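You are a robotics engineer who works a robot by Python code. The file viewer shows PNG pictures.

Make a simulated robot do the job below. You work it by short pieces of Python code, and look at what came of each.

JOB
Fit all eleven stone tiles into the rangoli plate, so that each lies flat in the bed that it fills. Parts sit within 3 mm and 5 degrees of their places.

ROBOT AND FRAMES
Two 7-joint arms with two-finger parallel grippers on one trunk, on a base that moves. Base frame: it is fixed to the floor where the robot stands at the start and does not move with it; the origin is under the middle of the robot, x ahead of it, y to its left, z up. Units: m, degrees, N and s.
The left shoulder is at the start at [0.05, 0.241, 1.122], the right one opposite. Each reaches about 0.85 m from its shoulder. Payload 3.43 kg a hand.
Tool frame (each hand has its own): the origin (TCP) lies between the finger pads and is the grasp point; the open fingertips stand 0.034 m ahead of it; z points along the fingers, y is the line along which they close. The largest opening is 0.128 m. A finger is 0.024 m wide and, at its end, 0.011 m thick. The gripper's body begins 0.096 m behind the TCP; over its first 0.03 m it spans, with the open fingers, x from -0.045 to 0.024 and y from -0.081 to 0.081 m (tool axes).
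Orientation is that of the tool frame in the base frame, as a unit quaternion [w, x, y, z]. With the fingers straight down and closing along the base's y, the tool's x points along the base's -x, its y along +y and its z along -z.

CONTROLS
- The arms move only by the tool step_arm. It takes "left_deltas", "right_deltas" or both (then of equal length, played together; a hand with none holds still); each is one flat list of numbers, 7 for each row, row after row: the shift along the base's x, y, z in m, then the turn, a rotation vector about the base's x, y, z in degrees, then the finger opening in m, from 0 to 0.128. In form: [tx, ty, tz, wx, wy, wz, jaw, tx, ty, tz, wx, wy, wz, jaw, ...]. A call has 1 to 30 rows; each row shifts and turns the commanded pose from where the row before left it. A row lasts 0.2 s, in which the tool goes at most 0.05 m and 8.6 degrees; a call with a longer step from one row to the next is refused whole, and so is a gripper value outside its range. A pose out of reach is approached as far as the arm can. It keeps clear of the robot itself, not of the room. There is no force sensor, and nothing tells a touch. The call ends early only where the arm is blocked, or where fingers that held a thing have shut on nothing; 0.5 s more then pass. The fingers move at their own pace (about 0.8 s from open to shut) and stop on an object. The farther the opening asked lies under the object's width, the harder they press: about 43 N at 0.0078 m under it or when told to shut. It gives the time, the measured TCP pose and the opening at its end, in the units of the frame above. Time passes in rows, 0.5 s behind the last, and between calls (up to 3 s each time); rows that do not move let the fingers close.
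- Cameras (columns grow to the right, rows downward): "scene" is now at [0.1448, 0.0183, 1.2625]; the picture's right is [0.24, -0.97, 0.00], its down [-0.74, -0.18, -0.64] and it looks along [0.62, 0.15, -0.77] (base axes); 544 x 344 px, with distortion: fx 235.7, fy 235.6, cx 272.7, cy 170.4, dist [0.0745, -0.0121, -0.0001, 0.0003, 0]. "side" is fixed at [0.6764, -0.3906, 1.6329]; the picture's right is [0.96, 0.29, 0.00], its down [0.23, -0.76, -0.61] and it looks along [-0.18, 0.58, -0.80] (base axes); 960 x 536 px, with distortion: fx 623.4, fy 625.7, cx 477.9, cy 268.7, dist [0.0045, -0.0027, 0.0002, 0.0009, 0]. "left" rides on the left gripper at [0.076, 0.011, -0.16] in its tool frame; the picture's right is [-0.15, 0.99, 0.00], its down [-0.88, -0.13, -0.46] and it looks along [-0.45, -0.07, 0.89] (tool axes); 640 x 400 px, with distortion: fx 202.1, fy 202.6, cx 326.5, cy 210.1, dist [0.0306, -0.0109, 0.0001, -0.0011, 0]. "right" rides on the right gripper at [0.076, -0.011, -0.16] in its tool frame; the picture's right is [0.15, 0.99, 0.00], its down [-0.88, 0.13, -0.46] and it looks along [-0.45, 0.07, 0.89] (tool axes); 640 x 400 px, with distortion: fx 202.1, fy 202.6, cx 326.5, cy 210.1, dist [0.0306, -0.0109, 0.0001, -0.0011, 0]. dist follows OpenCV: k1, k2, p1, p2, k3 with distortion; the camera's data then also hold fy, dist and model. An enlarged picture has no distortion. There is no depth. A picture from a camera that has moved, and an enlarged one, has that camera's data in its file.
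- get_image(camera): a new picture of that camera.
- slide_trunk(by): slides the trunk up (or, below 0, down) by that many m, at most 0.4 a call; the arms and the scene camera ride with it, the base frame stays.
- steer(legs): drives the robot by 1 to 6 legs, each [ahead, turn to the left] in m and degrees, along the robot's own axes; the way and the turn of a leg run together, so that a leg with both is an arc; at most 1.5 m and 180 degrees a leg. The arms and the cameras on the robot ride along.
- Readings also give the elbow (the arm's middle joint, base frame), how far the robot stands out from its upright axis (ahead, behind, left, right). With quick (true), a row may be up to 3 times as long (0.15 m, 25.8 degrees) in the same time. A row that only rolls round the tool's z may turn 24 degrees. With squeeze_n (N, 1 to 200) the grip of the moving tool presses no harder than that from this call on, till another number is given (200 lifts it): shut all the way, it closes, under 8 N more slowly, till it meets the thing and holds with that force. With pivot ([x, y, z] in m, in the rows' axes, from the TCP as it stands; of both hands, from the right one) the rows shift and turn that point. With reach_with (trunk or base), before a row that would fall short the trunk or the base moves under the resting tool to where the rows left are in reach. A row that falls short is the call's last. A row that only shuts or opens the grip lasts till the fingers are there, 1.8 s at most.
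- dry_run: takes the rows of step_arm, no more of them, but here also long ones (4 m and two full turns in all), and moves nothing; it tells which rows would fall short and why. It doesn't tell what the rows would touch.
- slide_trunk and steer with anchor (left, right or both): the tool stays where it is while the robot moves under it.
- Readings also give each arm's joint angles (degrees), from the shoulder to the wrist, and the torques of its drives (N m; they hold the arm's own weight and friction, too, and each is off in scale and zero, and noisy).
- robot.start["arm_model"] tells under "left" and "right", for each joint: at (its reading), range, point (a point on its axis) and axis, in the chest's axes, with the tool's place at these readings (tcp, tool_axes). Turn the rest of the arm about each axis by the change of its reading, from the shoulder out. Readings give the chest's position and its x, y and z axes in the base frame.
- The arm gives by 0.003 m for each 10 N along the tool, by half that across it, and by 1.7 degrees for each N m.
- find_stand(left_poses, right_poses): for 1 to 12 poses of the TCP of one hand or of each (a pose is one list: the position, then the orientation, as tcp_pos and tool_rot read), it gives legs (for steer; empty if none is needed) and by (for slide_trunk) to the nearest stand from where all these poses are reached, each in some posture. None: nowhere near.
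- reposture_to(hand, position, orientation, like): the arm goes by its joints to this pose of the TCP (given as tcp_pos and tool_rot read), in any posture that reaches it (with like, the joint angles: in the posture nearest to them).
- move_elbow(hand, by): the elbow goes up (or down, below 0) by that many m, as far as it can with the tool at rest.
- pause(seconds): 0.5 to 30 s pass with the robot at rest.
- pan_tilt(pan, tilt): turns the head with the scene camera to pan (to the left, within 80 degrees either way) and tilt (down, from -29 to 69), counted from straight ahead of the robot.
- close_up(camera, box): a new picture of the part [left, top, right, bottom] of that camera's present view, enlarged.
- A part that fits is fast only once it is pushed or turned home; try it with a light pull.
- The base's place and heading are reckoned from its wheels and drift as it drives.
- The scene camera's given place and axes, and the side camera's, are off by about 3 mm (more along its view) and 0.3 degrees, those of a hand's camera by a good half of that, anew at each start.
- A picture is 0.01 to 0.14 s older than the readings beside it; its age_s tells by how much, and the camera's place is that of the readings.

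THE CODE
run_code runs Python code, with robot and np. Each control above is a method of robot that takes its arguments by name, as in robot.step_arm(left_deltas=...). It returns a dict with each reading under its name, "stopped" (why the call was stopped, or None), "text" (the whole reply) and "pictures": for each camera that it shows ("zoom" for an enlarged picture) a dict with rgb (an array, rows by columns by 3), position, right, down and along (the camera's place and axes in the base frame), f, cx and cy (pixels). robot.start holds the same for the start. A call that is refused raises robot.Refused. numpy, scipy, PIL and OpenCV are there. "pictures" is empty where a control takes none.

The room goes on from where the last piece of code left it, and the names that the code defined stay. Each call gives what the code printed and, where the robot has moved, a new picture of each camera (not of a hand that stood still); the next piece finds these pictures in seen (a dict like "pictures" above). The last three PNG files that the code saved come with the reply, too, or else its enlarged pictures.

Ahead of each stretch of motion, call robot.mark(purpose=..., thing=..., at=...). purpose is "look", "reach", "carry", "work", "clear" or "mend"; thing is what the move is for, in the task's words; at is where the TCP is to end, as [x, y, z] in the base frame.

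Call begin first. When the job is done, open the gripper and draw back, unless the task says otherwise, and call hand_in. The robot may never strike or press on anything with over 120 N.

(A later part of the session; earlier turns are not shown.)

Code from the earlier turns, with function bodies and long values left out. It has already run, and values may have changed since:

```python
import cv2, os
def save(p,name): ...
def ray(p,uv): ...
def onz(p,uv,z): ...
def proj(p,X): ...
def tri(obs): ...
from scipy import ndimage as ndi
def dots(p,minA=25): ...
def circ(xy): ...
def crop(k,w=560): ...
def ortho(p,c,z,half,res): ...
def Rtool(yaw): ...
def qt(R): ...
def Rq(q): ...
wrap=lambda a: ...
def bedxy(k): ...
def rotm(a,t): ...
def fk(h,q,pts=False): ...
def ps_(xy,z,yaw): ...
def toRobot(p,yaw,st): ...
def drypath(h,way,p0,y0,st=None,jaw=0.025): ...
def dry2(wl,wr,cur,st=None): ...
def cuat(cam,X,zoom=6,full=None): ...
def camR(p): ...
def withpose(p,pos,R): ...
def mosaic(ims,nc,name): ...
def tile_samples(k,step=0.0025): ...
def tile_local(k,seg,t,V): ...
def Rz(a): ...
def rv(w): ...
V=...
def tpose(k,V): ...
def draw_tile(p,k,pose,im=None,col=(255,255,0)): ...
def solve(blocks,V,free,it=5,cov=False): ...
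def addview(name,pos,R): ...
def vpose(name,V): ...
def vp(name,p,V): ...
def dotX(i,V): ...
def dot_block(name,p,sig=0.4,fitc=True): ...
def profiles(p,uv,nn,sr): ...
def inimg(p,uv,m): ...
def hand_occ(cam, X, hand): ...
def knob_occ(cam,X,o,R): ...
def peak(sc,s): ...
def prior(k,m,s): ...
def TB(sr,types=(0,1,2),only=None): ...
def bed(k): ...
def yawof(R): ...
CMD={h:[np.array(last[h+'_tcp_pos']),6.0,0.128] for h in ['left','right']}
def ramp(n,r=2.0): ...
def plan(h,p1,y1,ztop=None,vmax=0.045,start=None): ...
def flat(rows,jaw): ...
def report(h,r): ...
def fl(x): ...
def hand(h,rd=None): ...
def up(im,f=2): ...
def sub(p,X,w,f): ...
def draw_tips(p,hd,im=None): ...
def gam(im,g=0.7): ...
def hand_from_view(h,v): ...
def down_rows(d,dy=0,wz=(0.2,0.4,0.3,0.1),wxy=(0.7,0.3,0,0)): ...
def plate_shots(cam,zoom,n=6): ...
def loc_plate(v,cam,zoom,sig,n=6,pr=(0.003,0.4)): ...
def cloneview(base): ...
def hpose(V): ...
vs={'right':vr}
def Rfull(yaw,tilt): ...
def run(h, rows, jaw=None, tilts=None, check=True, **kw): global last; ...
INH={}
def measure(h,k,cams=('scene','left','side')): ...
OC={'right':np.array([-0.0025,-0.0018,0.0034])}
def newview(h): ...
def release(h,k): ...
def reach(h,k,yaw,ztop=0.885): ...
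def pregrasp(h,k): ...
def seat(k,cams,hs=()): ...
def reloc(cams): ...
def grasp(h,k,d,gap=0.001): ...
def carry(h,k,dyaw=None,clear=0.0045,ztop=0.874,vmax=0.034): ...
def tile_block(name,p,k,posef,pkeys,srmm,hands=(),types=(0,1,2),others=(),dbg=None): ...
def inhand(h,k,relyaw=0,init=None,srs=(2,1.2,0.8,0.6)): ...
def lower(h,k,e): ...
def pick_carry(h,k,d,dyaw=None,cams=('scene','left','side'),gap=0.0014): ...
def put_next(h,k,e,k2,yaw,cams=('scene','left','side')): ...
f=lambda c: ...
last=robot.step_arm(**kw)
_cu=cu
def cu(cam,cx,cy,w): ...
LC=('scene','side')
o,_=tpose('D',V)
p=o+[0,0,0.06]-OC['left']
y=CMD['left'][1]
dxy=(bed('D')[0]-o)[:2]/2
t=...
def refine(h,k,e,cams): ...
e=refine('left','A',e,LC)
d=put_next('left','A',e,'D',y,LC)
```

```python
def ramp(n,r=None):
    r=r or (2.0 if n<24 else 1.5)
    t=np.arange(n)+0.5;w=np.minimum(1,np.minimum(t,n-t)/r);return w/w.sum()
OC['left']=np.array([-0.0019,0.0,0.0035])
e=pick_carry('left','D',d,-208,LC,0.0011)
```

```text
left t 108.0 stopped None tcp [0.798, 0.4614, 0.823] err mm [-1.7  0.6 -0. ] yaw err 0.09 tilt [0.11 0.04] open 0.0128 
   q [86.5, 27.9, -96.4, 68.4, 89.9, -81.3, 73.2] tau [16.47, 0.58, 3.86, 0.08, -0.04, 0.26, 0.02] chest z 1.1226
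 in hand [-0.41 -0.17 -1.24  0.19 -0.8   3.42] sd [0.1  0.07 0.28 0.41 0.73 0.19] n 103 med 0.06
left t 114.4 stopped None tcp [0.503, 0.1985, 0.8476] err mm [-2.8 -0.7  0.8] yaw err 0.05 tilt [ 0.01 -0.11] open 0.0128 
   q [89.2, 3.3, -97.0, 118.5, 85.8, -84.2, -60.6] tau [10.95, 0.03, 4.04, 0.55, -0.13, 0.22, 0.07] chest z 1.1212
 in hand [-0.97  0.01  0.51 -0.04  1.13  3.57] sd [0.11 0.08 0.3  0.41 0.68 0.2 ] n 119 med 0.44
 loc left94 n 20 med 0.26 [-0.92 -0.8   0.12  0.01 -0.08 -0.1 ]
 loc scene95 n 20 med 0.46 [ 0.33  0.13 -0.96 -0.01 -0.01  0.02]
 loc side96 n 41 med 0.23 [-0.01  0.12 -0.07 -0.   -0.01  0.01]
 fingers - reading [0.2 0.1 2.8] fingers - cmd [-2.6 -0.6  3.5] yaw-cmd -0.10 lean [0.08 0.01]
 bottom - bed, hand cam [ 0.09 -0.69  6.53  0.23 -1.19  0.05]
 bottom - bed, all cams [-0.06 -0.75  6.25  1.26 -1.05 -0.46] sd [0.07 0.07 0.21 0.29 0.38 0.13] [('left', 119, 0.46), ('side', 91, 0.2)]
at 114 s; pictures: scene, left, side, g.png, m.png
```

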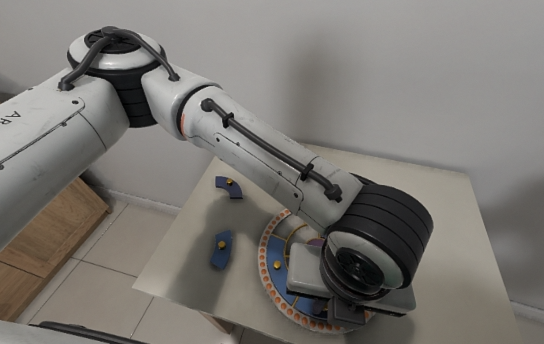

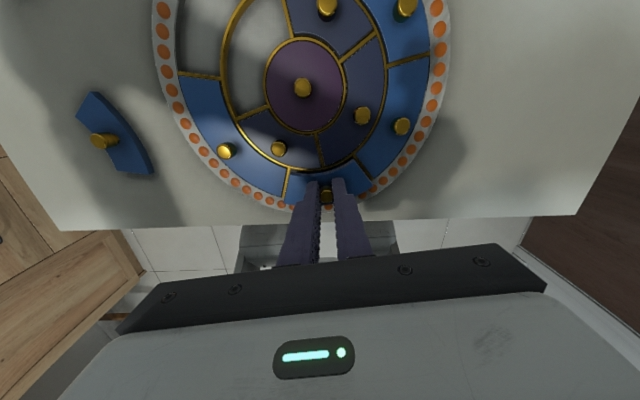

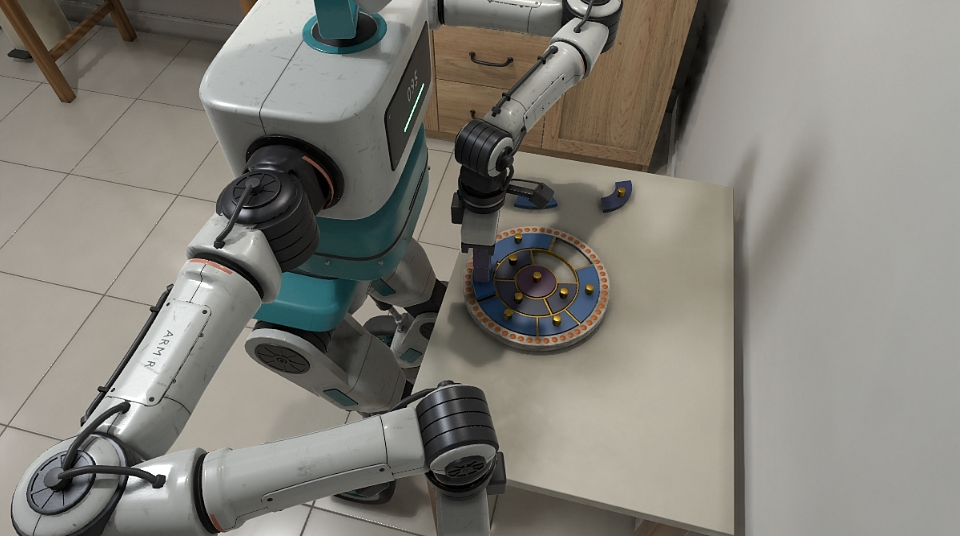

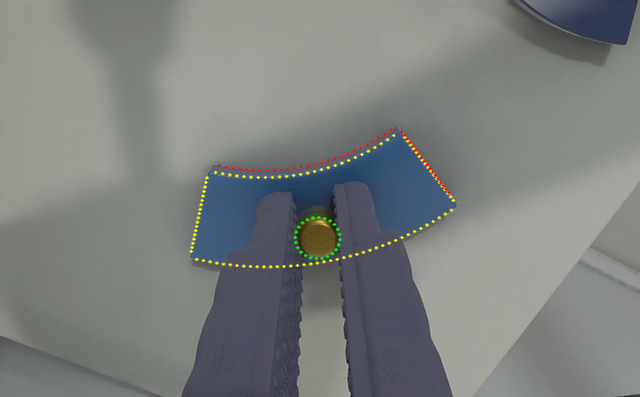

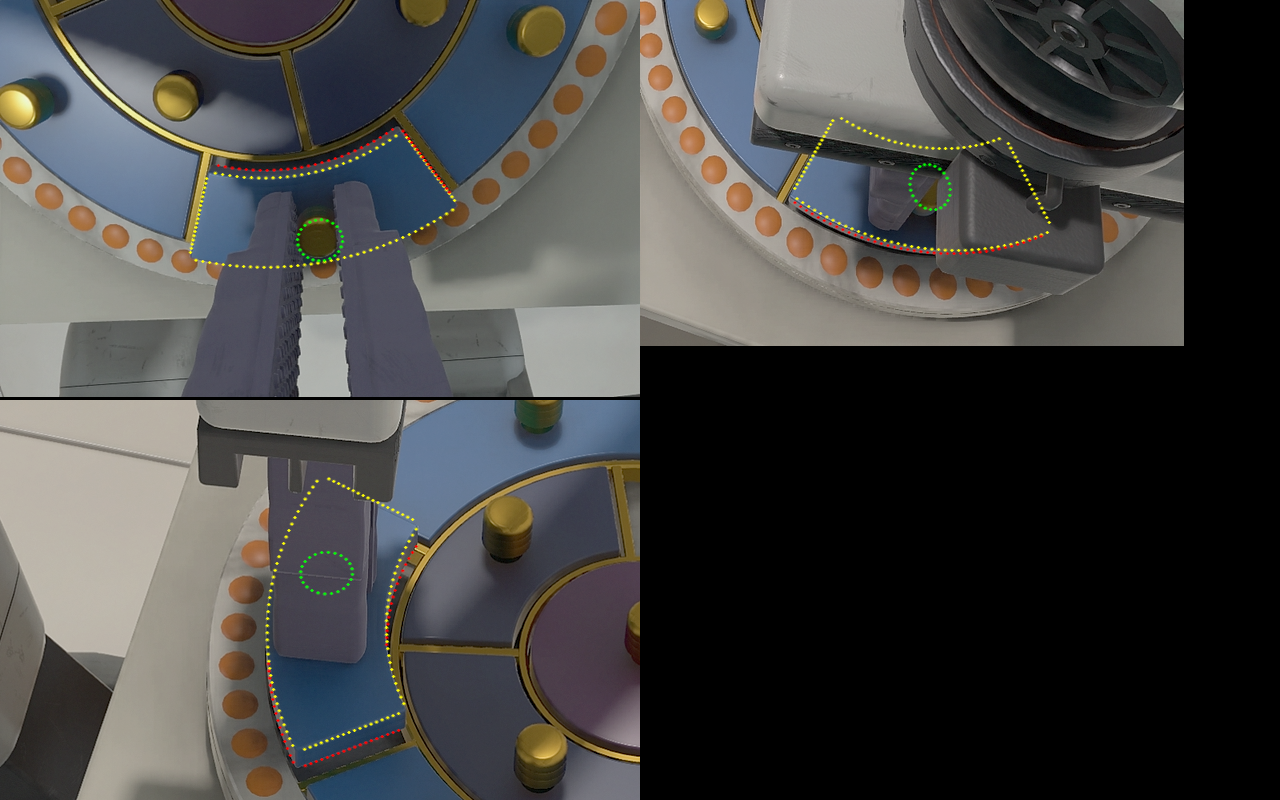

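```python
def dots(p,minA=25):
    im=cv2.GaussianBlur(p['rgb'],(0,0),0.7);hsv=cv2.cvtColor(im,cv2.COLOR_RGB2HSV);im=im.astype(float)
    s=(im[...,0]-im[...,2])/(im.sum(2)/3+10)
    m=ndi.binary_fill_holes((hsv[...,0]<18)&(hsv[...,0]>3)&(s>0.42)&(im[...,0]>55))
    l,n=ndi.label(m);out=[]
    for i,sl in enumerate(ndi.find_objects(l)):
        yy,xx=np.nonzero(l[sl]==i+1);yy=yy+sl[0].start;xx=xx+sl[1].start
        if len(xx)<minA: continue
        if xx.min()==0 or yy.min()==0 or xx.max()==m.shape[1]-1 or yy.max()==m.shape[0]-1: continue
        ev=np.linalg.eigvalsh(np.cov(xx,yy))
        if ev[0]<=0 or len(xx)/(4*np.pi*np.sqrt(ev.prod()))<0.95 or ev[1]/ev[0]>7: continue
        out.append([xx.mean(),yy.mean(),len(xx)])
    return np.array(out)
INH['D']=np.array([-0.00036,-0.00012,-0.0014,0.1,-0.3,3.42])
e=measure('left','D',('scene','side','right'))
```

```text
loc left97 n 38 med 0.10 [-1.38 -0.07  0.29 -0.14 -0.19 -0.06]
 loc scene98 n 20 med 0.19 [-0.39 -0.14  0.86  0.01 -0.02  0.02]
 loc side99 n 50 med 0.18 [-0.03  0.05 -0.04  0.    0.   -0.01]
 loc right100 n 31 med 0.44 [-0.13  1.61 -1.   -0.04 -0.02 -0.04]
 fingers - reading [0.  0.4 2.8] fingers - cmd [-2.8 -0.4  3.5] yaw-cmd -0.06 lean [ 0.19 -0.14]
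 bottom - bed, hand cam [-0.79 -0.55  4.64 -0.29  0.08 -0.06]
 bottom - bed, all cams [-0.22 -0.63  5.99  0.8  -0.35 -0.35] sd [0.04 0.06 0.13 0.19 0.24 0.1 ] [('left', 109, 0.4), ('side', 91, 0.22), ('right', 114, 0.29)]
at 114 s; pictures: m.png
```

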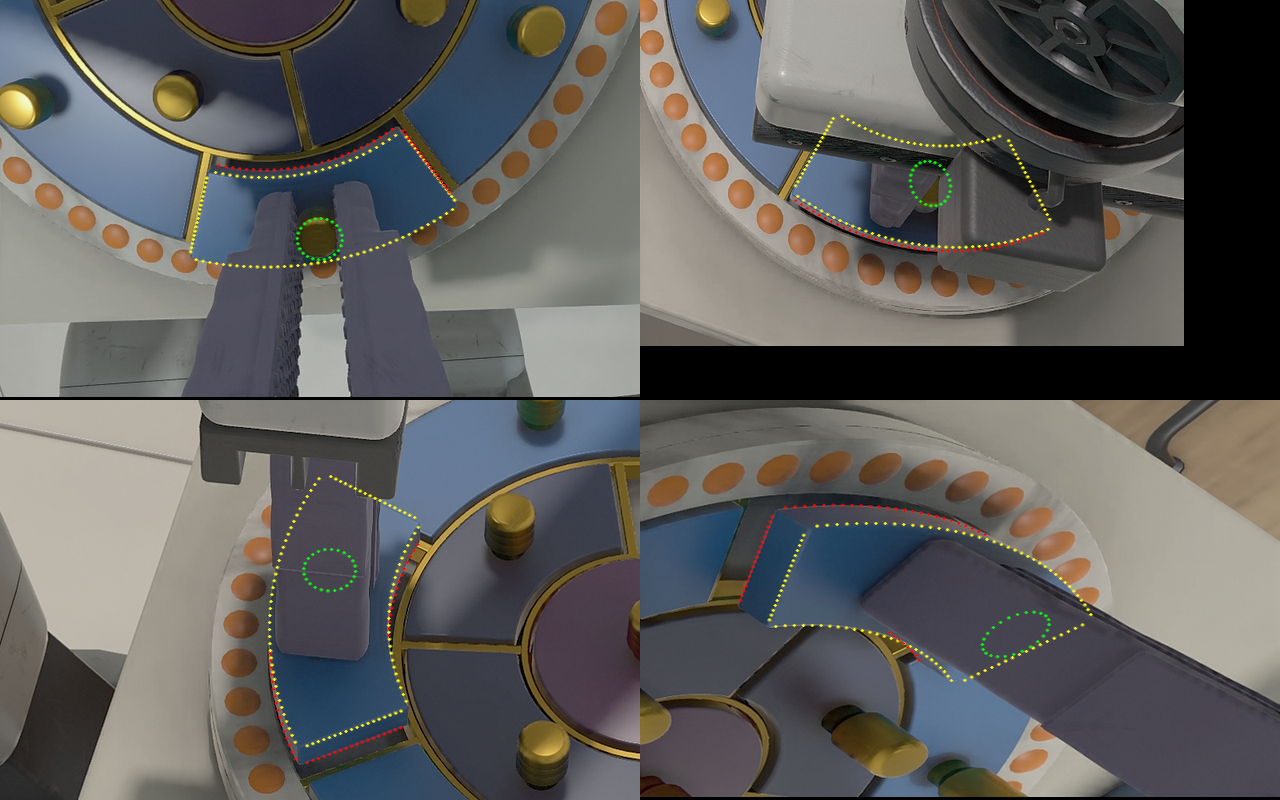

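```python
o,_=tpose('C',V);p=o+[0,0,0.06]-OC['left'];y=CMD['left'][1]
t=robot.dry_run(left_deltas=flat(np.vstack([plan('left',p,y,0.878),[[0,0,-0.025,0],[0,0,0.05,0],[*(bed('C')[0]-o)[:2],0,84.3],[0,0,-0.04,0]]]),0.024))['text'];print(t)
assert 'every row' in t
d=put_next('left','D',[-0.3,-0.55,5.2,0,0,-0.2],'C',y,('scene','side','right'))
```

```text
every row is in reach
left t 115.5 stopped None tcp [0.5039, 0.2001, 0.8361] err mm [-2.2  0.3  1. ] yaw err -0.15 tilt [ 0.01 -0.11] open 0.0128 
   q [88.1, 3.4, -98.4, 118.2, 84.2, -83.4, -60.7] tau [10.6, -0.22, 3.58, 0.36, -0.19, 0.14, 0.03] chest z 1.1212
 loc left101 n 39 med 0.09 [-0.6   0.33  1.04 -0.17 -0.17 -0.2 ]
 bottom - bed now [ 0.7   0.51 -5.71]
left t 116.3 stopped None tcp [0.5039, 0.2002, 0.836] err mm [-2.2  0.4  0.9] yaw err -0.15 tilt [ 0.01 -0.11] open 0.024 
   q [88.1, 3.4, -98.4, 118.2, 84.1, -83.4, -60.7] tau [11.56, -0.28, 3.7, 0.56, -0.06, 0.2, 0.05] chest z 1.1212
left t 119.4 stopped None tcp [0.6927, 0.4657, 0.85] err mm [-0.4  1.2  1.7] yaw err 0.05 tilt [ 0.01 -0.11] open 0.024 
   q [88.9, 44.6, -95.1, 101.0, 88.1, -84.3, -119.6] tau [13.77, 0.69, 4.17, 0.57, -0.14, 0.29, 0.07] chest z 1.1211
 view {'C': (73, 0.22)} dots [(21, 0.16), (27, 0.11)] sdz 0.16
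 fingers - cmd [-1.9  0.2  3.9] lean [ 0.07 -0.17] tile - tips [ -0.   -0.1 -26.4]
 loc scene103 n 46 med 0.13 [-0.03  0.05  0.32 -0.    0.02 -0.03]
 loc side104 n 54 med 0.10 [-0.01 -0.03  0.08 -0.    0.   -0.  ]
 loc right105 n 34 med 0.14 [-0.14 -0.47  0.96 -0.07 -0.   -0.01]
 seat D top - bed [ 0.42  0.21  1.98 -0.03  0.18 -0.05] sd [0.03 0.06 0.07 0.09 0.22 0.08] [('scene', 94, 0.17), ('side', 114, 0.43), ('right', 128, 0.3)]
at 119 s; pictures: scene, left, side, s.png, m.png
```

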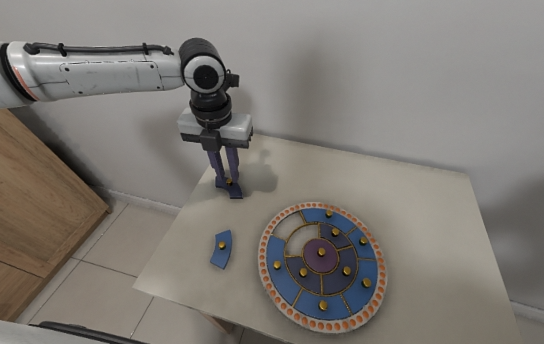

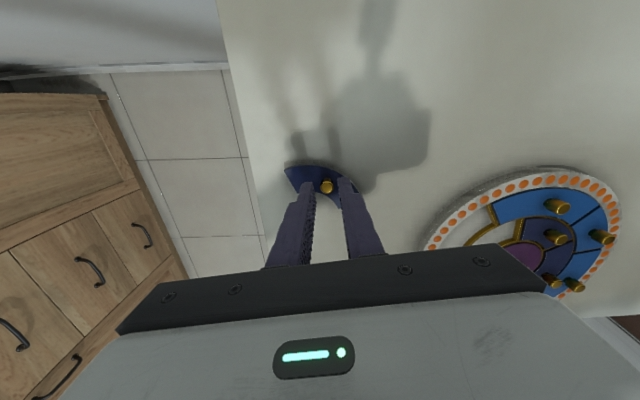

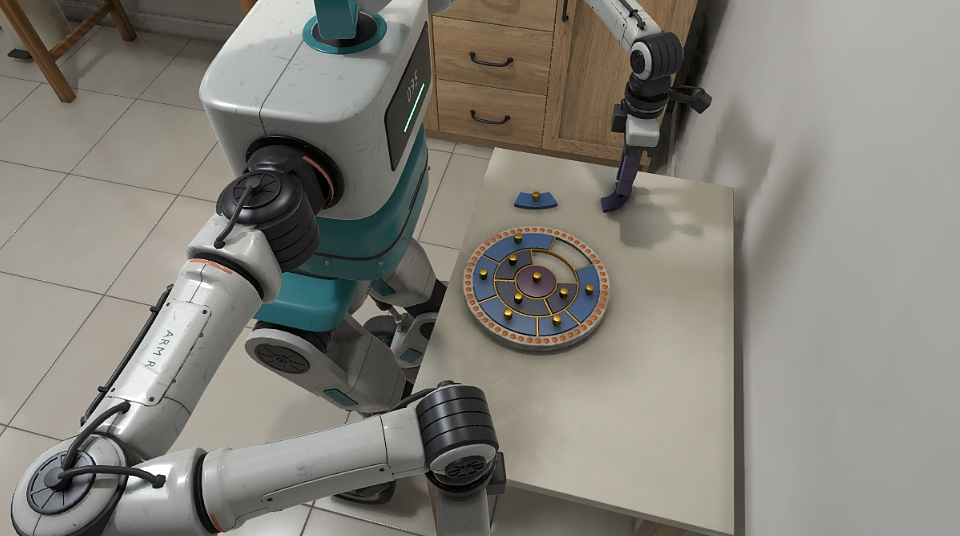

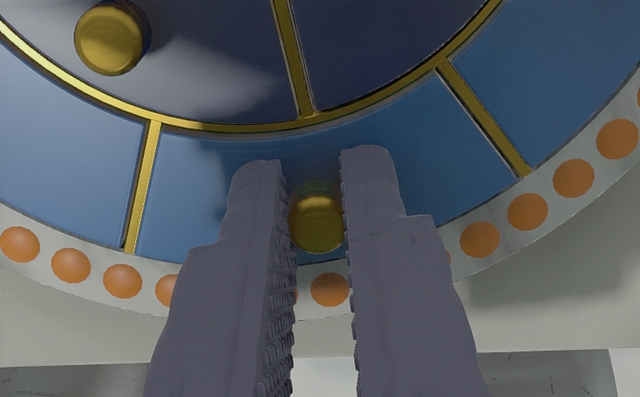

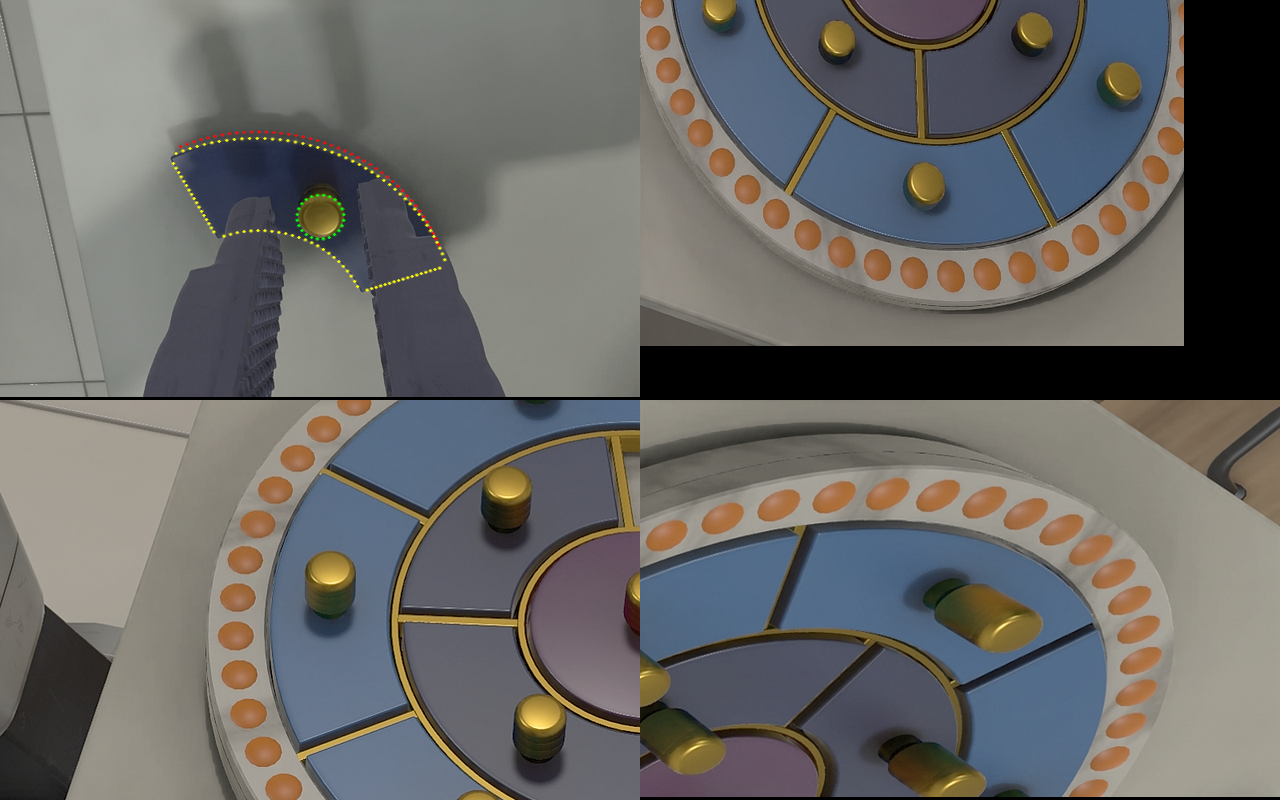

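```python
def pick_carry(h,k,d,dyaw=None,cams=('scene','side'),gap=0.0011):
    save(grasp(h,k,d,gap),'g.png')
    assert 0.0115<last[h+'_opening']<0.0145 and abs(INH[k][0])<0.003
    carry(h,k,dyaw,vmax=0.028)
    i0=INH[k].copy();inhand(h,k,init=i0,srs=(0.8,0.6));INH[k]=(INH[k]+2*i0)/3
    return measure(h,k,cams)
e=pick_carry('left','C',d)
```

```text
left t 121.6 stopped None tcp [0.6912, 0.4653, 0.8237] err mm [-1.8  1.   0.7] yaw err 0.05 tilt [ 0.12 -0.1 ] open 0.0129 
   q [87.3, 44.2, -97.7, 100.4, 86.2, -80.8, -119.4] tau [12.19, 1.29, 3.04, -0.02, -0.17, -0.1, 0.0] chest z 1.1211
 in hand [ -0.5   -0.44  -1.52  -0.14  -0.46 149.8 ] sd [0.17 0.17 0.56 0.47 0.82 0.29] n 65 med 0.07
left t 125.3 stopped None tcp [0.615, 0.2657, 0.8466] err mm [-0.6  0.6 -0.2] yaw err 0.11 tilt [ 0.08 -0.08] open 0.0129 
   q [89.2, 17.3, -96.3, 107.7, 87.1, -83.9, -2.2] tau [12.89, -0.47, 4.04, -0.12, -0.17, 0.21, 0.02] chest z 1.1212
 in hand [ -0.34  -0.23  -1.58  -0.21  -0.65 150.33] sd [0.18 0.17 0.59 0.48 0.87 0.31] n 64 med 0.23
 loc left106 n 62 med 0.08 [ 0.66  0.82 -0.49 -0.15 -0.19 -0.05]
 loc scene107 n 37 med 0.17 [ 0.04 -0.    0.15  0.    0.01  0.  ]
 loc side108 n 52 med 0.14 [-0.01 -0.04  0.07  0.   -0.    0.  ]
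 fingers - reading [-0.1 -0.2  3.4] fingers - cmd [-0.8  0.4  3.2] yaw-cmd -0.05 lean [ 0.19 -0.15]
 bottom - bed, hand cam [ 1.32  0.19  4.14 -0.68 -0.05  0.13]
 bottom - bed, all cams [ 1.49  0.26  4.46 -0.03  0.66 -0.09] sd [0.06 0.11 0.14 0.34 0.22 0.14] [('left', 63, 0.2), ('scene', 36, 0.54), ('side', 125, 0.32)]
at 125 s; pictures: scene, left, side, g.png, m.png
```

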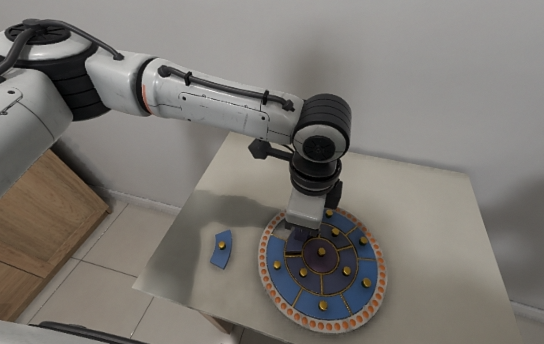

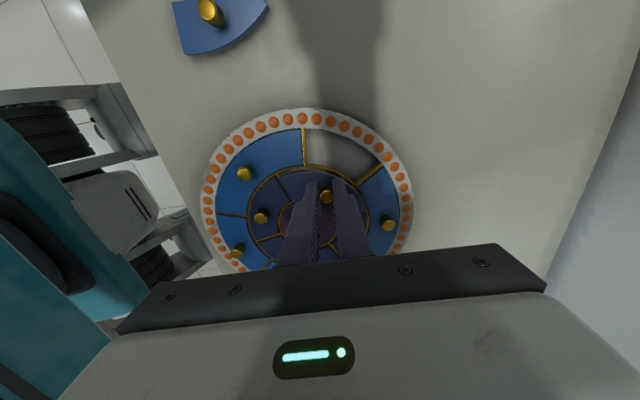

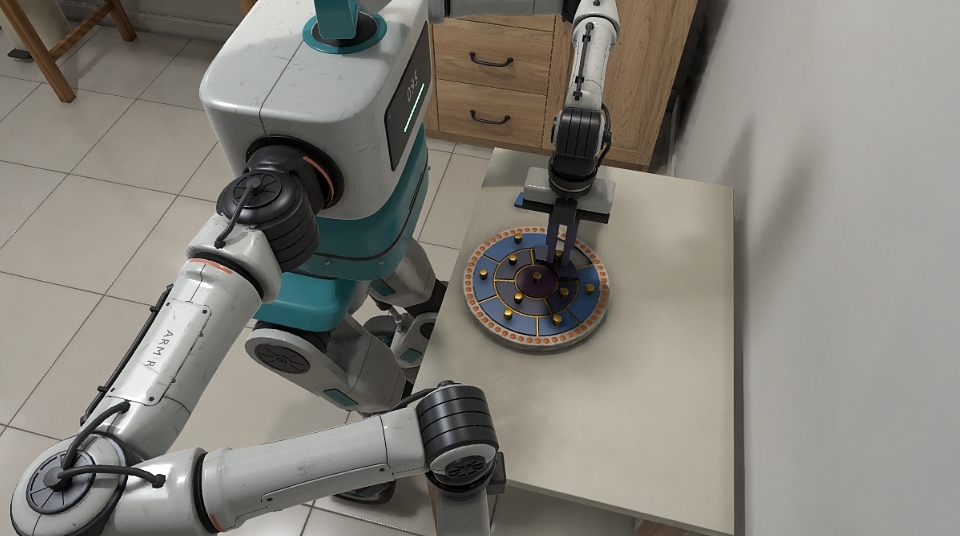

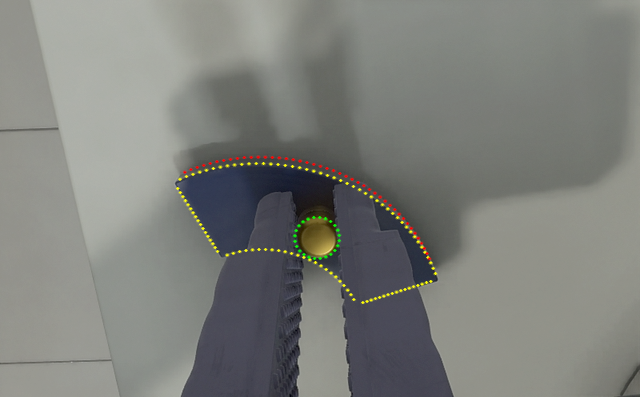

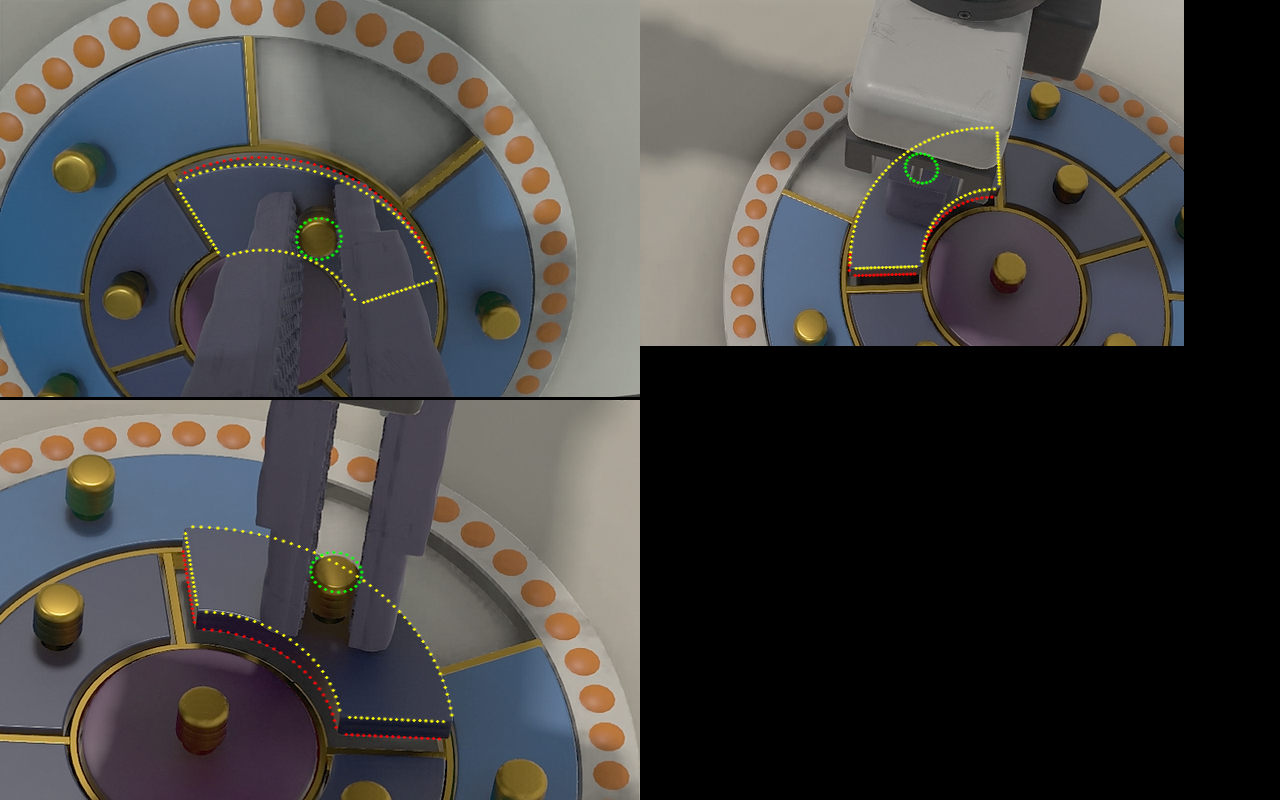

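```python
o,_=tpose('B',V);p=o+[0,0,0.06]-OC['left'];y=CMD['left'][1]
t=robot.dry_run(left_deltas=flat(np.vstack([plan('left',p,y,0.878),[[0,0,-0.025,0],[0,0,0.05,0],[*(bed('B')[0]-o)[:2],0,133.7],[0,0,-0.04,0]]]),0.024))['text'];print(t)
assert 'every row' in t
e=refine('left','C',e,LC)
d=put_next('left','C',e*[0.7,0.7,1,1,1,0.7],'B',y,LC)
```

```text
every row is in reach
left t 125.8 stopped None tcp [0.6151, 0.2647, 0.8419] err mm [ 0.7 -0.2 -2. ] yaw err 0.04 tilt [0.16 0.  ] open 0.0129 
   q [88.9, 17.1, -96.5, 107.8, 86.7, -83.8, -1.8] tau [13.02, -0.23, 4.26, 0.55, -0.08, 0.22, 0.05] chest z 1.1212
 loc left109 n 61 med 0.07 [ 0.52 -0.09 -0.1  -0.11 -0.22 -0.11]
 loc scene110 n 37 med 0.15 [-0.   -0.07 -0.08  0.   -0.01 -0.  ]
 loc side111 n 51 med 0.11 [-0.01  0.01  0.04 -0.   -0.    0.  ]
 fingers - reading [-1.6 -0.2  5.5] fingers - cmd [-0.9 -0.4  3.5] yaw-cmd -0.11 lean [ 0.22 -0.11]
 bottom - bed, hand cam [-0.06 -0.79  1.51 -0.64 -0.08  0.14]
 bottom - bed, all cams [ 0.14 -0.85  1.84 -0.34  0.57  0.12] sd [0.06 0.1  0.13 0.33 0.22 0.13] [('left', 63, 0.24), ('scene', 35, 0.36), ('side', 139, 0.39)]
left t 127.0 stopped None tcp [0.615, 0.2669, 0.8355] err mm [ 0.7  1.4 -0. ] yaw err 0.12 tilt [ 0.08 -0.08] open 0.0129 
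   q [88.1, 17.3, -97.1, 107.7, 85.8, -83.2, -2.0] tau [13.06, -0.25, 3.94, 0.69, -0.11, 0.09, 0.08] chest z 1.1212
 loc left112 n 56 med 0.09 [ 0.85  0.81  0.39 -0.14 -0.15 -0.04]
 bottom - bed now [ 0.2   0.8  -5.96]
left t 128.0 stopped None tcp [0.6149, 0.2668, 0.8355] err mm [ 0.6  1.3 -0. ] yaw err 0.12 tilt [ 0.08 -0.08] open 0.0239 
   q [88.1, 17.3, -97.1, 107.8, 85.8, -83.2, -2.0] tau [13.01, 0.11, 4.09, 0.41, -0.08, 0.18, 0.02] chest z 1.1212
left t 130.5 stopped None tcp [0.5436, 0.4085, 0.8475] err mm [-1.5  0.4 -0.8] yaw err 0.11 tilt [ 0.08 -0.08] open 0.0239 
   q [90.2, 48.7, -98.7, 133.9, 84.2, -83.7, -7.3] tau [9.63, 0.63, 2.94, 0.44, -0.14, 0.27, 0.01] chest z 1.121
 view {'B': (85, 0.14)} dots [] sdz 0.41
 fingers - cmd [-1.1 -0.5  3.6] lean [0.02 0.01] tile - tips [ -0.8   0.5 -26.1]
 loc scene114 n 46 med 0.15 [ 0.05  0.02 -0.11  0.    0.01 -0.01]
 loc side115 n 54 med 0.09 [-0.01 -0.01  0.03 -0.    0.   -0.  ]
 seat C top - bed [ 0.47 -0.57  2.86 -0.33  0.38  0.13] sd [0.06 0.08 0.12 0.26 0.27 0.16] [('scene', 114, 0.29), ('side', 133, 0.14)]
at 130 s; pictures: scene, left, side, s.png, m.png
```

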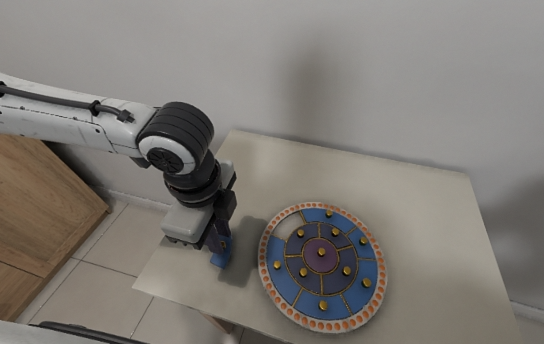

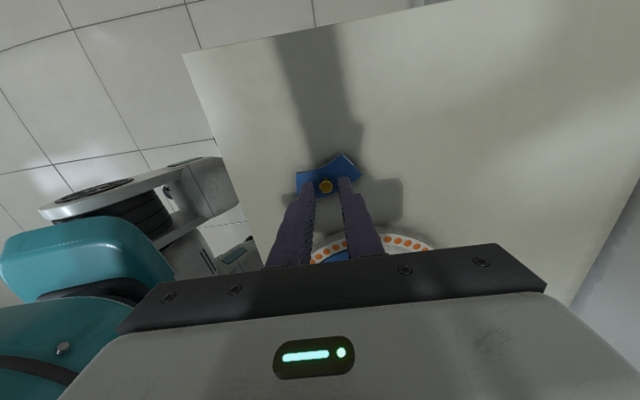

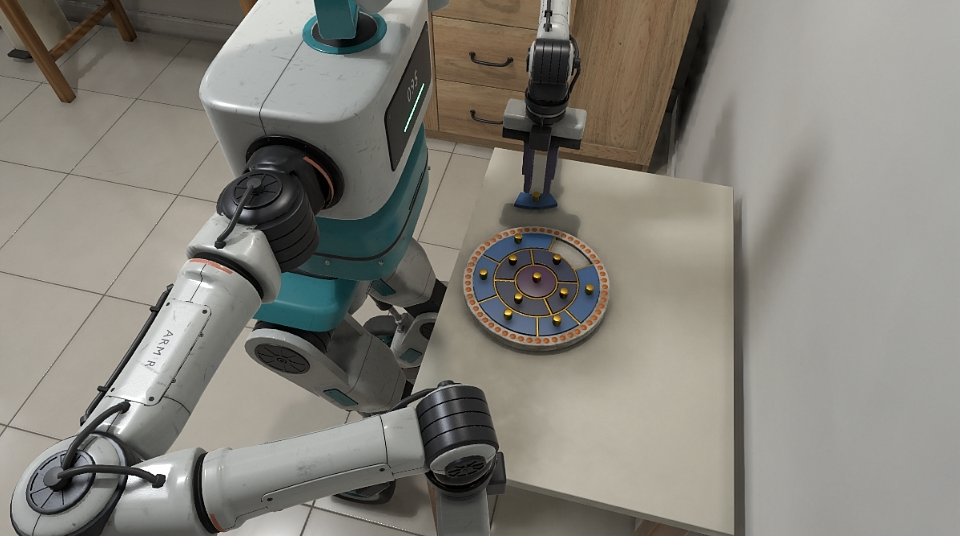

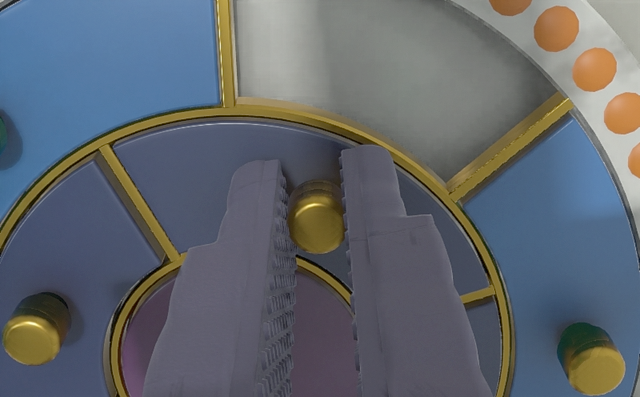

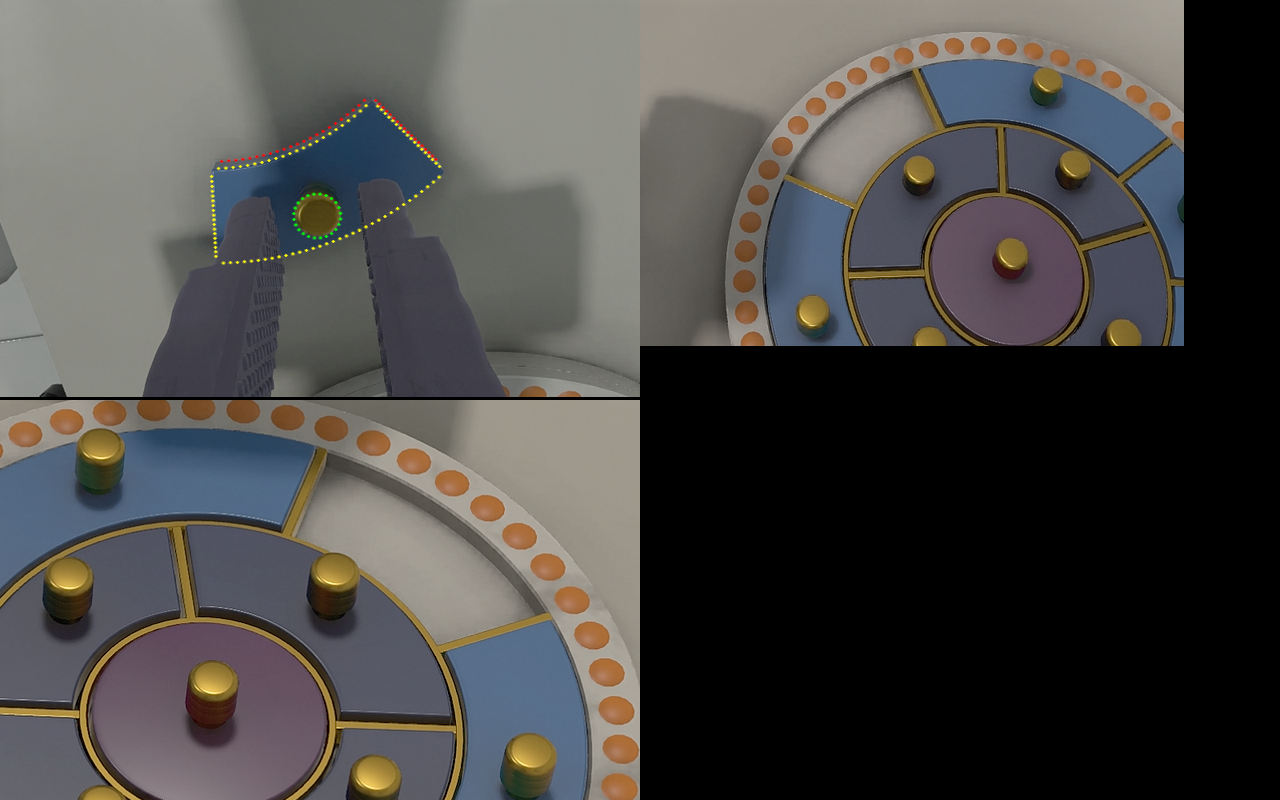

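```python
OC['left']=np.array([-0.0019,0.0002,0.0035])
e=pick_carry('left','B',d)
```

```text
left t 132.8 stopped None tcp [0.5441, 0.4104, 0.8246] err mm [-0.2  1.8  1.3] yaw err 0.11 tilt [ 0.08 -0.08] open 0.0127 
   q [86.9, 48.6, -100.9, 133.1, 79.3, -81.7, -7.3] tau [9.89, -0.25, 2.72, 0.83, -0.03, 0.14, 0.04] chest z 1.121
 in hand [ 1.08 -0.17 -1.15  0.09 -0.39 14.68] sd [0.15 0.08 0.39 0.45 0.8  0.27] n 68 med 0.13
left t 137.6 stopped None tcp [0.6323, 0.2947, 0.8459] err mm [-0.6 -0.9 -0.9] yaw err -0.24 tilt [0.06 0.15] open 0.0127 
   q [89.6, 21.9, -96.4, 107.2, 87.5, -83.9, 125.7] tau [13.38, 0.78, 4.39, 0.22, -0.1, 0.23, 0.01] chest z 1.1217
 in hand [ 1.04 -0.32 -1.11 -0.02 -0.61 14.29] sd [0.15 0.09 0.39 0.46 0.81 0.28] n 68 med 0.33
 loc left116 n 38 med 0.10 [-0.06 -0.76 -0.3   0.15 -0.1  -0.5 ]
 loc scene117 n 37 med 0.18 [ 0.08 -0.17 -0.5   0.02  0.01  0.01]
 loc side118 n 50 med 0.11 [-0.    0.02  0.02 -0.   -0.    0.  ]
 fingers - reading [-0.6  0.2  4.4] fingers - cmd [-1.3 -0.7  3.4] yaw-cmd -0.50 lean [0.1  0.15]
 bottom - bed, hand cam [ 0.78 -0.77  4.79  0.52 -0.39 -0.63]
 bottom - bed, all cams [ 0.76 -0.84  5.12  0.58 -0.17 -0.65] sd [0.04 0.08 0.12 0.27 0.23 0.14] [('left', 73, 0.37), ('scene', 95, 0.17), ('side', 143, 0.21)]
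at 138 s; pictures: scene, left, side, g.png, m.png
```

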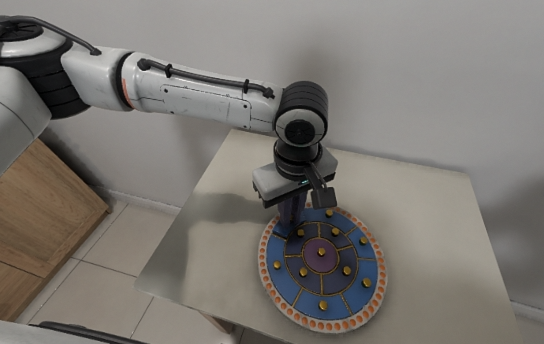

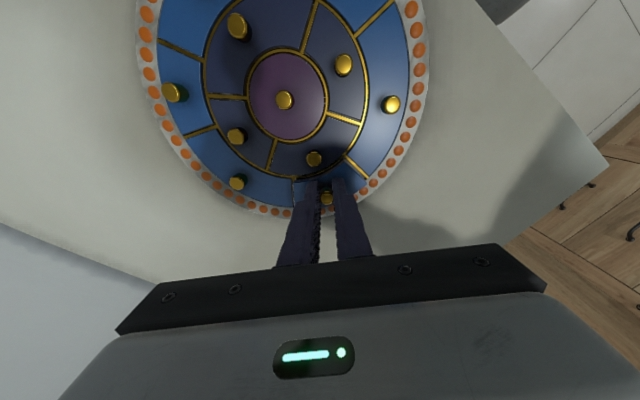

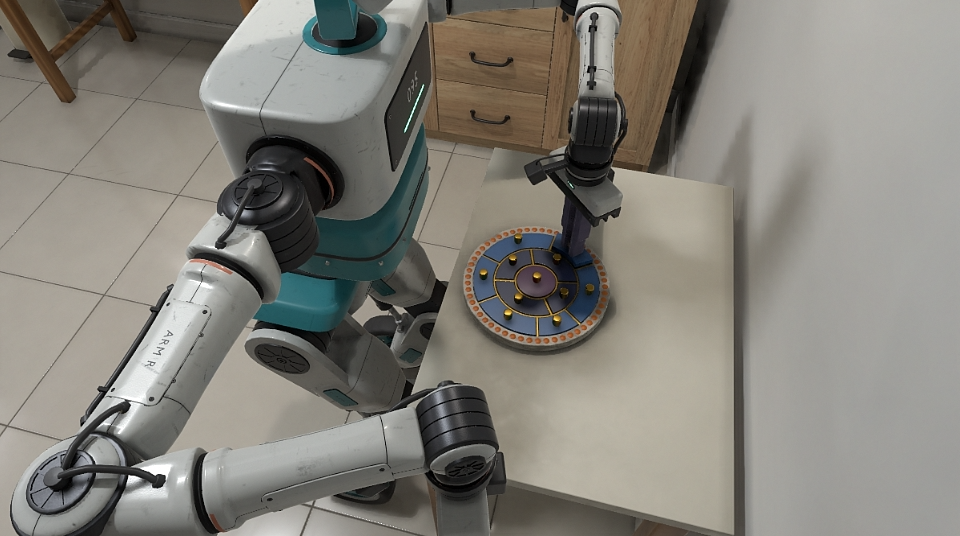

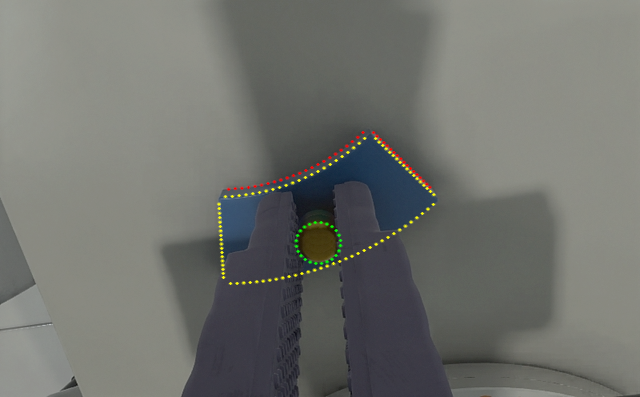

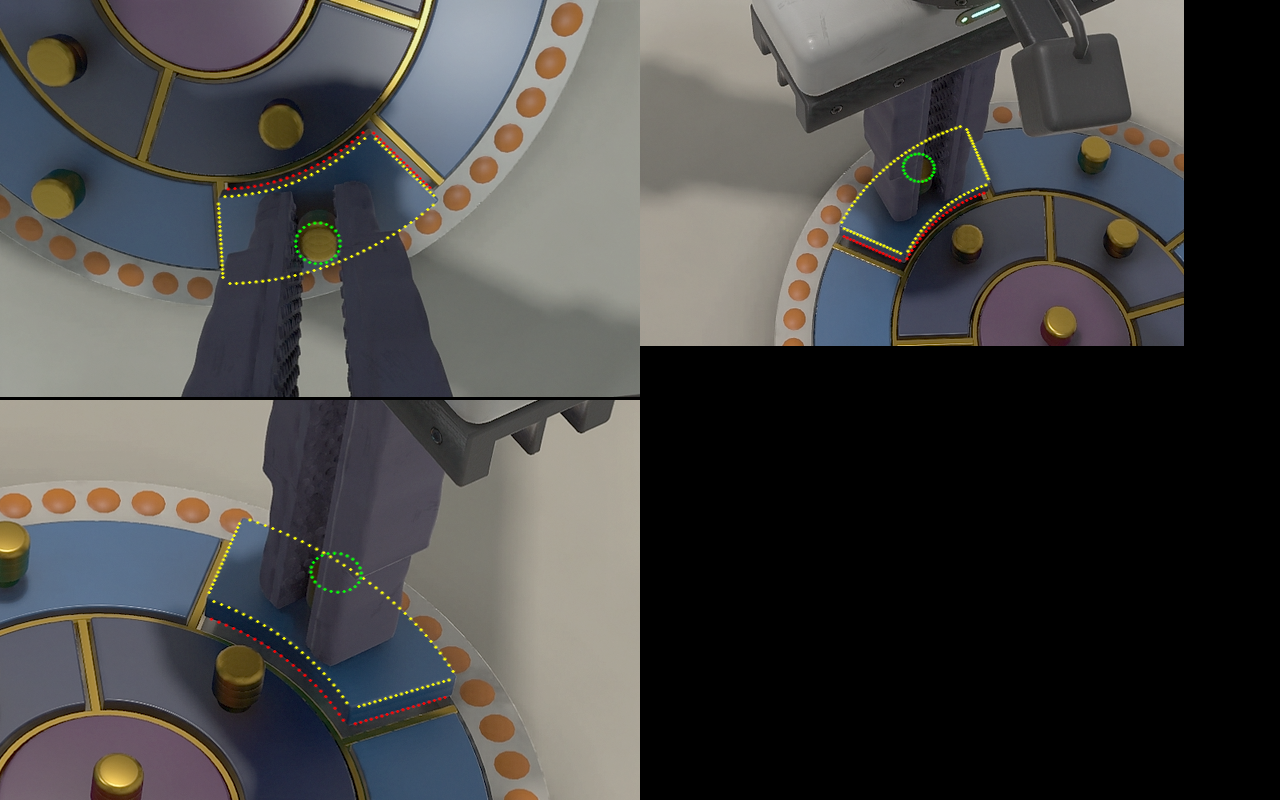

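```python
rest=lower('left','B',[0.7,-0.55,4.9,0,0,-0.4]);assert rest[2]<-4.3
release('left','B')
p=np.array([0.66,0.44,0.96]);rows=plan('left',p-[0,0,0.0],CMD['left'][1],0.885)[:-2]
rows[4:,2]=0;rows[2:,2]+=ramp(len(rows)-2)*(p[2]-0.885)
robot.mark(purpose='clear',thing='rangoli plate',at=fl(p))
run('left',rows,[0.024]*4+[0.06]*(len(rows)-4))
```

```text
left t 138.7 stopped None tcp [0.6319, 0.2951, 0.8359] err mm [-0.3 -1.   0.5] yaw err -0.28 tilt [0.21 0.09] open 0.0127 
   q [88.4, 21.9, -97.2, 107.1, 86.0, -83.1, 126.3] tau [13.28, 0.19, 4.08, 0.56, -0.1, 0.28, 0.06] chest z 1.1217
 loc left119 n 33 med 0.08 [-0.01 -0.59 -0.31  0.17 -0.15 -0.39]
 bottom - bed now [ 0.09  0.35 -6.44]
left t 139.5 stopped None tcp [0.6318, 0.295, 0.8359] err mm [-0.4 -1.1  0.5] yaw err -0.28 tilt [0.21 0.09] open 0.0237 
   q [88.3, 21.9, -97.2, 107.1, 86.0, -83.1, 126.3] tau [13.51, 0.18, 3.97, 0.34, -0.04, 0.2, 0.04] chest z 1.1217
left t 141.6 stopped None tcp [0.6592, 0.4399, 0.9604] err mm [-0.8 -0.1  0.4] yaw err -0.28 tilt [-0.12 -0.3 ] open 0.0596 
   q [99.5, 44.4, -87.9, 107.4, 99.4, -96.2, 104.4] tau [13.26, -1.01, 3.68, -0.5, -0.09, 0.08, 0.08] chest z 1.1213
at 142 s; pictures: scene, left, side, s.png
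```

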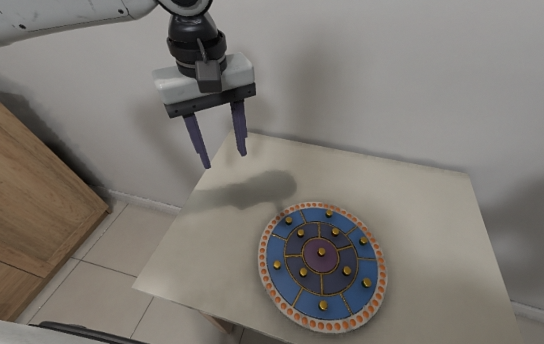

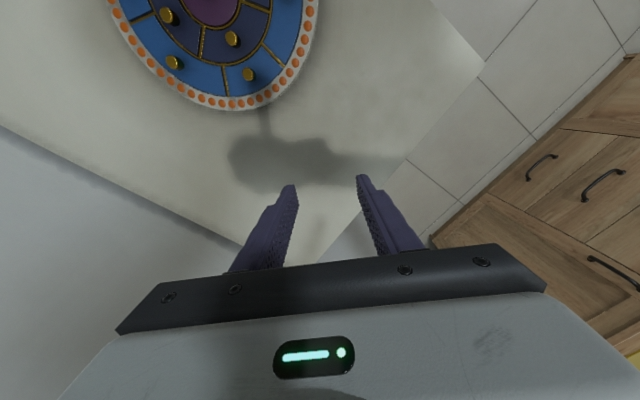

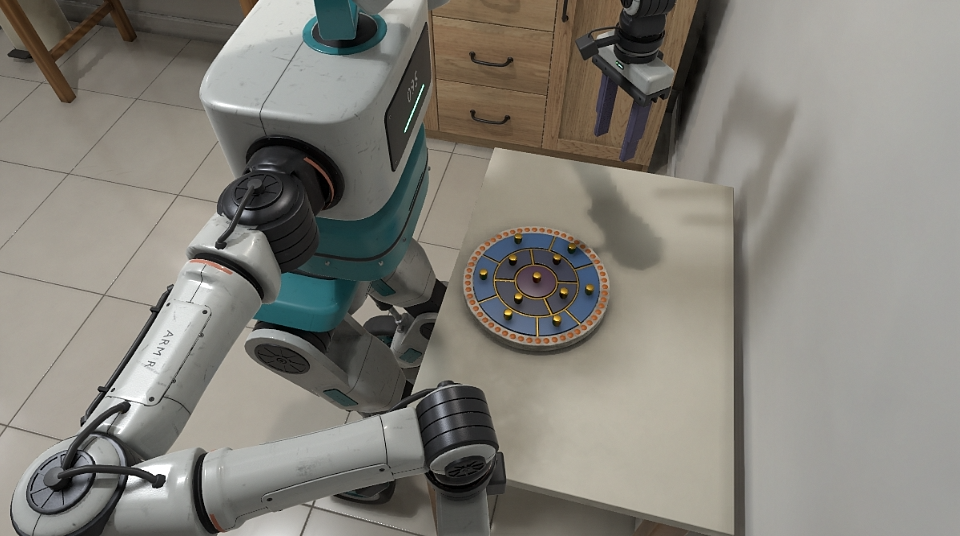

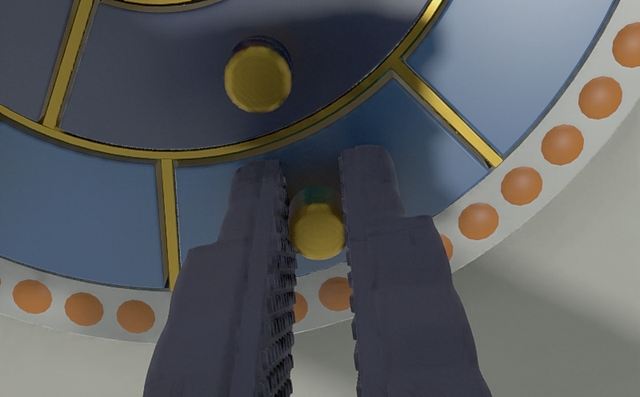

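```python
vs['left']=newview('left');loc_plate(vs['left'],'left',3,0.7)
reloc(('scene','side','right'))
hs=[hand_from_view('left',vs['left']),hand_from_view('right',vs['right'])]
for k in 'GCHIEBADFJK': seat(k,('scene','side','left','right'),hs)
save(cuat('side',V['plate'],3.8),'a.png');save(up(gam(cuat('left',V['plate'],2.2)['rgb'])),'b.png');save(up(gam(cuat('scene',V['plate']-[0.01,0,0],2.3)['rgb'])),'c.png')
print(vpose(vs['side'],V)[0]-vpose('side0',V)[0],np.median(abs(dot_block('side0',cuat('side',V['plate'],4))[0](V)))*0.4,'px')
```

```text
loc left120 n 35 med 0.07 [ 0.3   0.2  -0.82 -0.18  0.09 -0.44]
 loc scene121 n 46 med 0.15 [ 0.01 -0.01 -0.42 -0.01 -0.   -0.01]
 loc side122 n 54 med 0.11 [-0.01  0.01  0.02 -0.    0.   -0.  ]
 loc right123 n 33 med 0.11 [ 0.02 -0.1   0.05  0.   -0.   -0.01]
Traceback (most recent call last):
  File "code32", line 38, in seat
    tb=[tile_block(vs[c],Z[c],k,hpose,['held'],sr,hs,(0,2),oth) for c in Z]
        ~~~~~~~~~~^^^^^^^^^^^^^^^^^^^^^^^^^^^^^^^^^^^^^^^^^^^^^
  File "code35", line 3, in tile_block
    q=vp(name,p,V);o,R=posef(V);seg,t=tile_samples(k,0.0018);l,n=tile_local(k,seg,t,V)
  File "code15", line 26, in vp
    def vp(name,p,V): return withpose(p,*vpose(name,V))
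                             ~~~~~~~~^^^^^^^^^^^^^^^^^^
  File "code13", line 12, in withpose
    q=dict(p);q['position']=pos;q['right'],q['down'],q['along']=R.T;return q
TypeError: 'NoneType' object is not iterable
at 142 s; pictures: 1011_zoom.png, 1013_zoom.png, 1016_zoom.png
```

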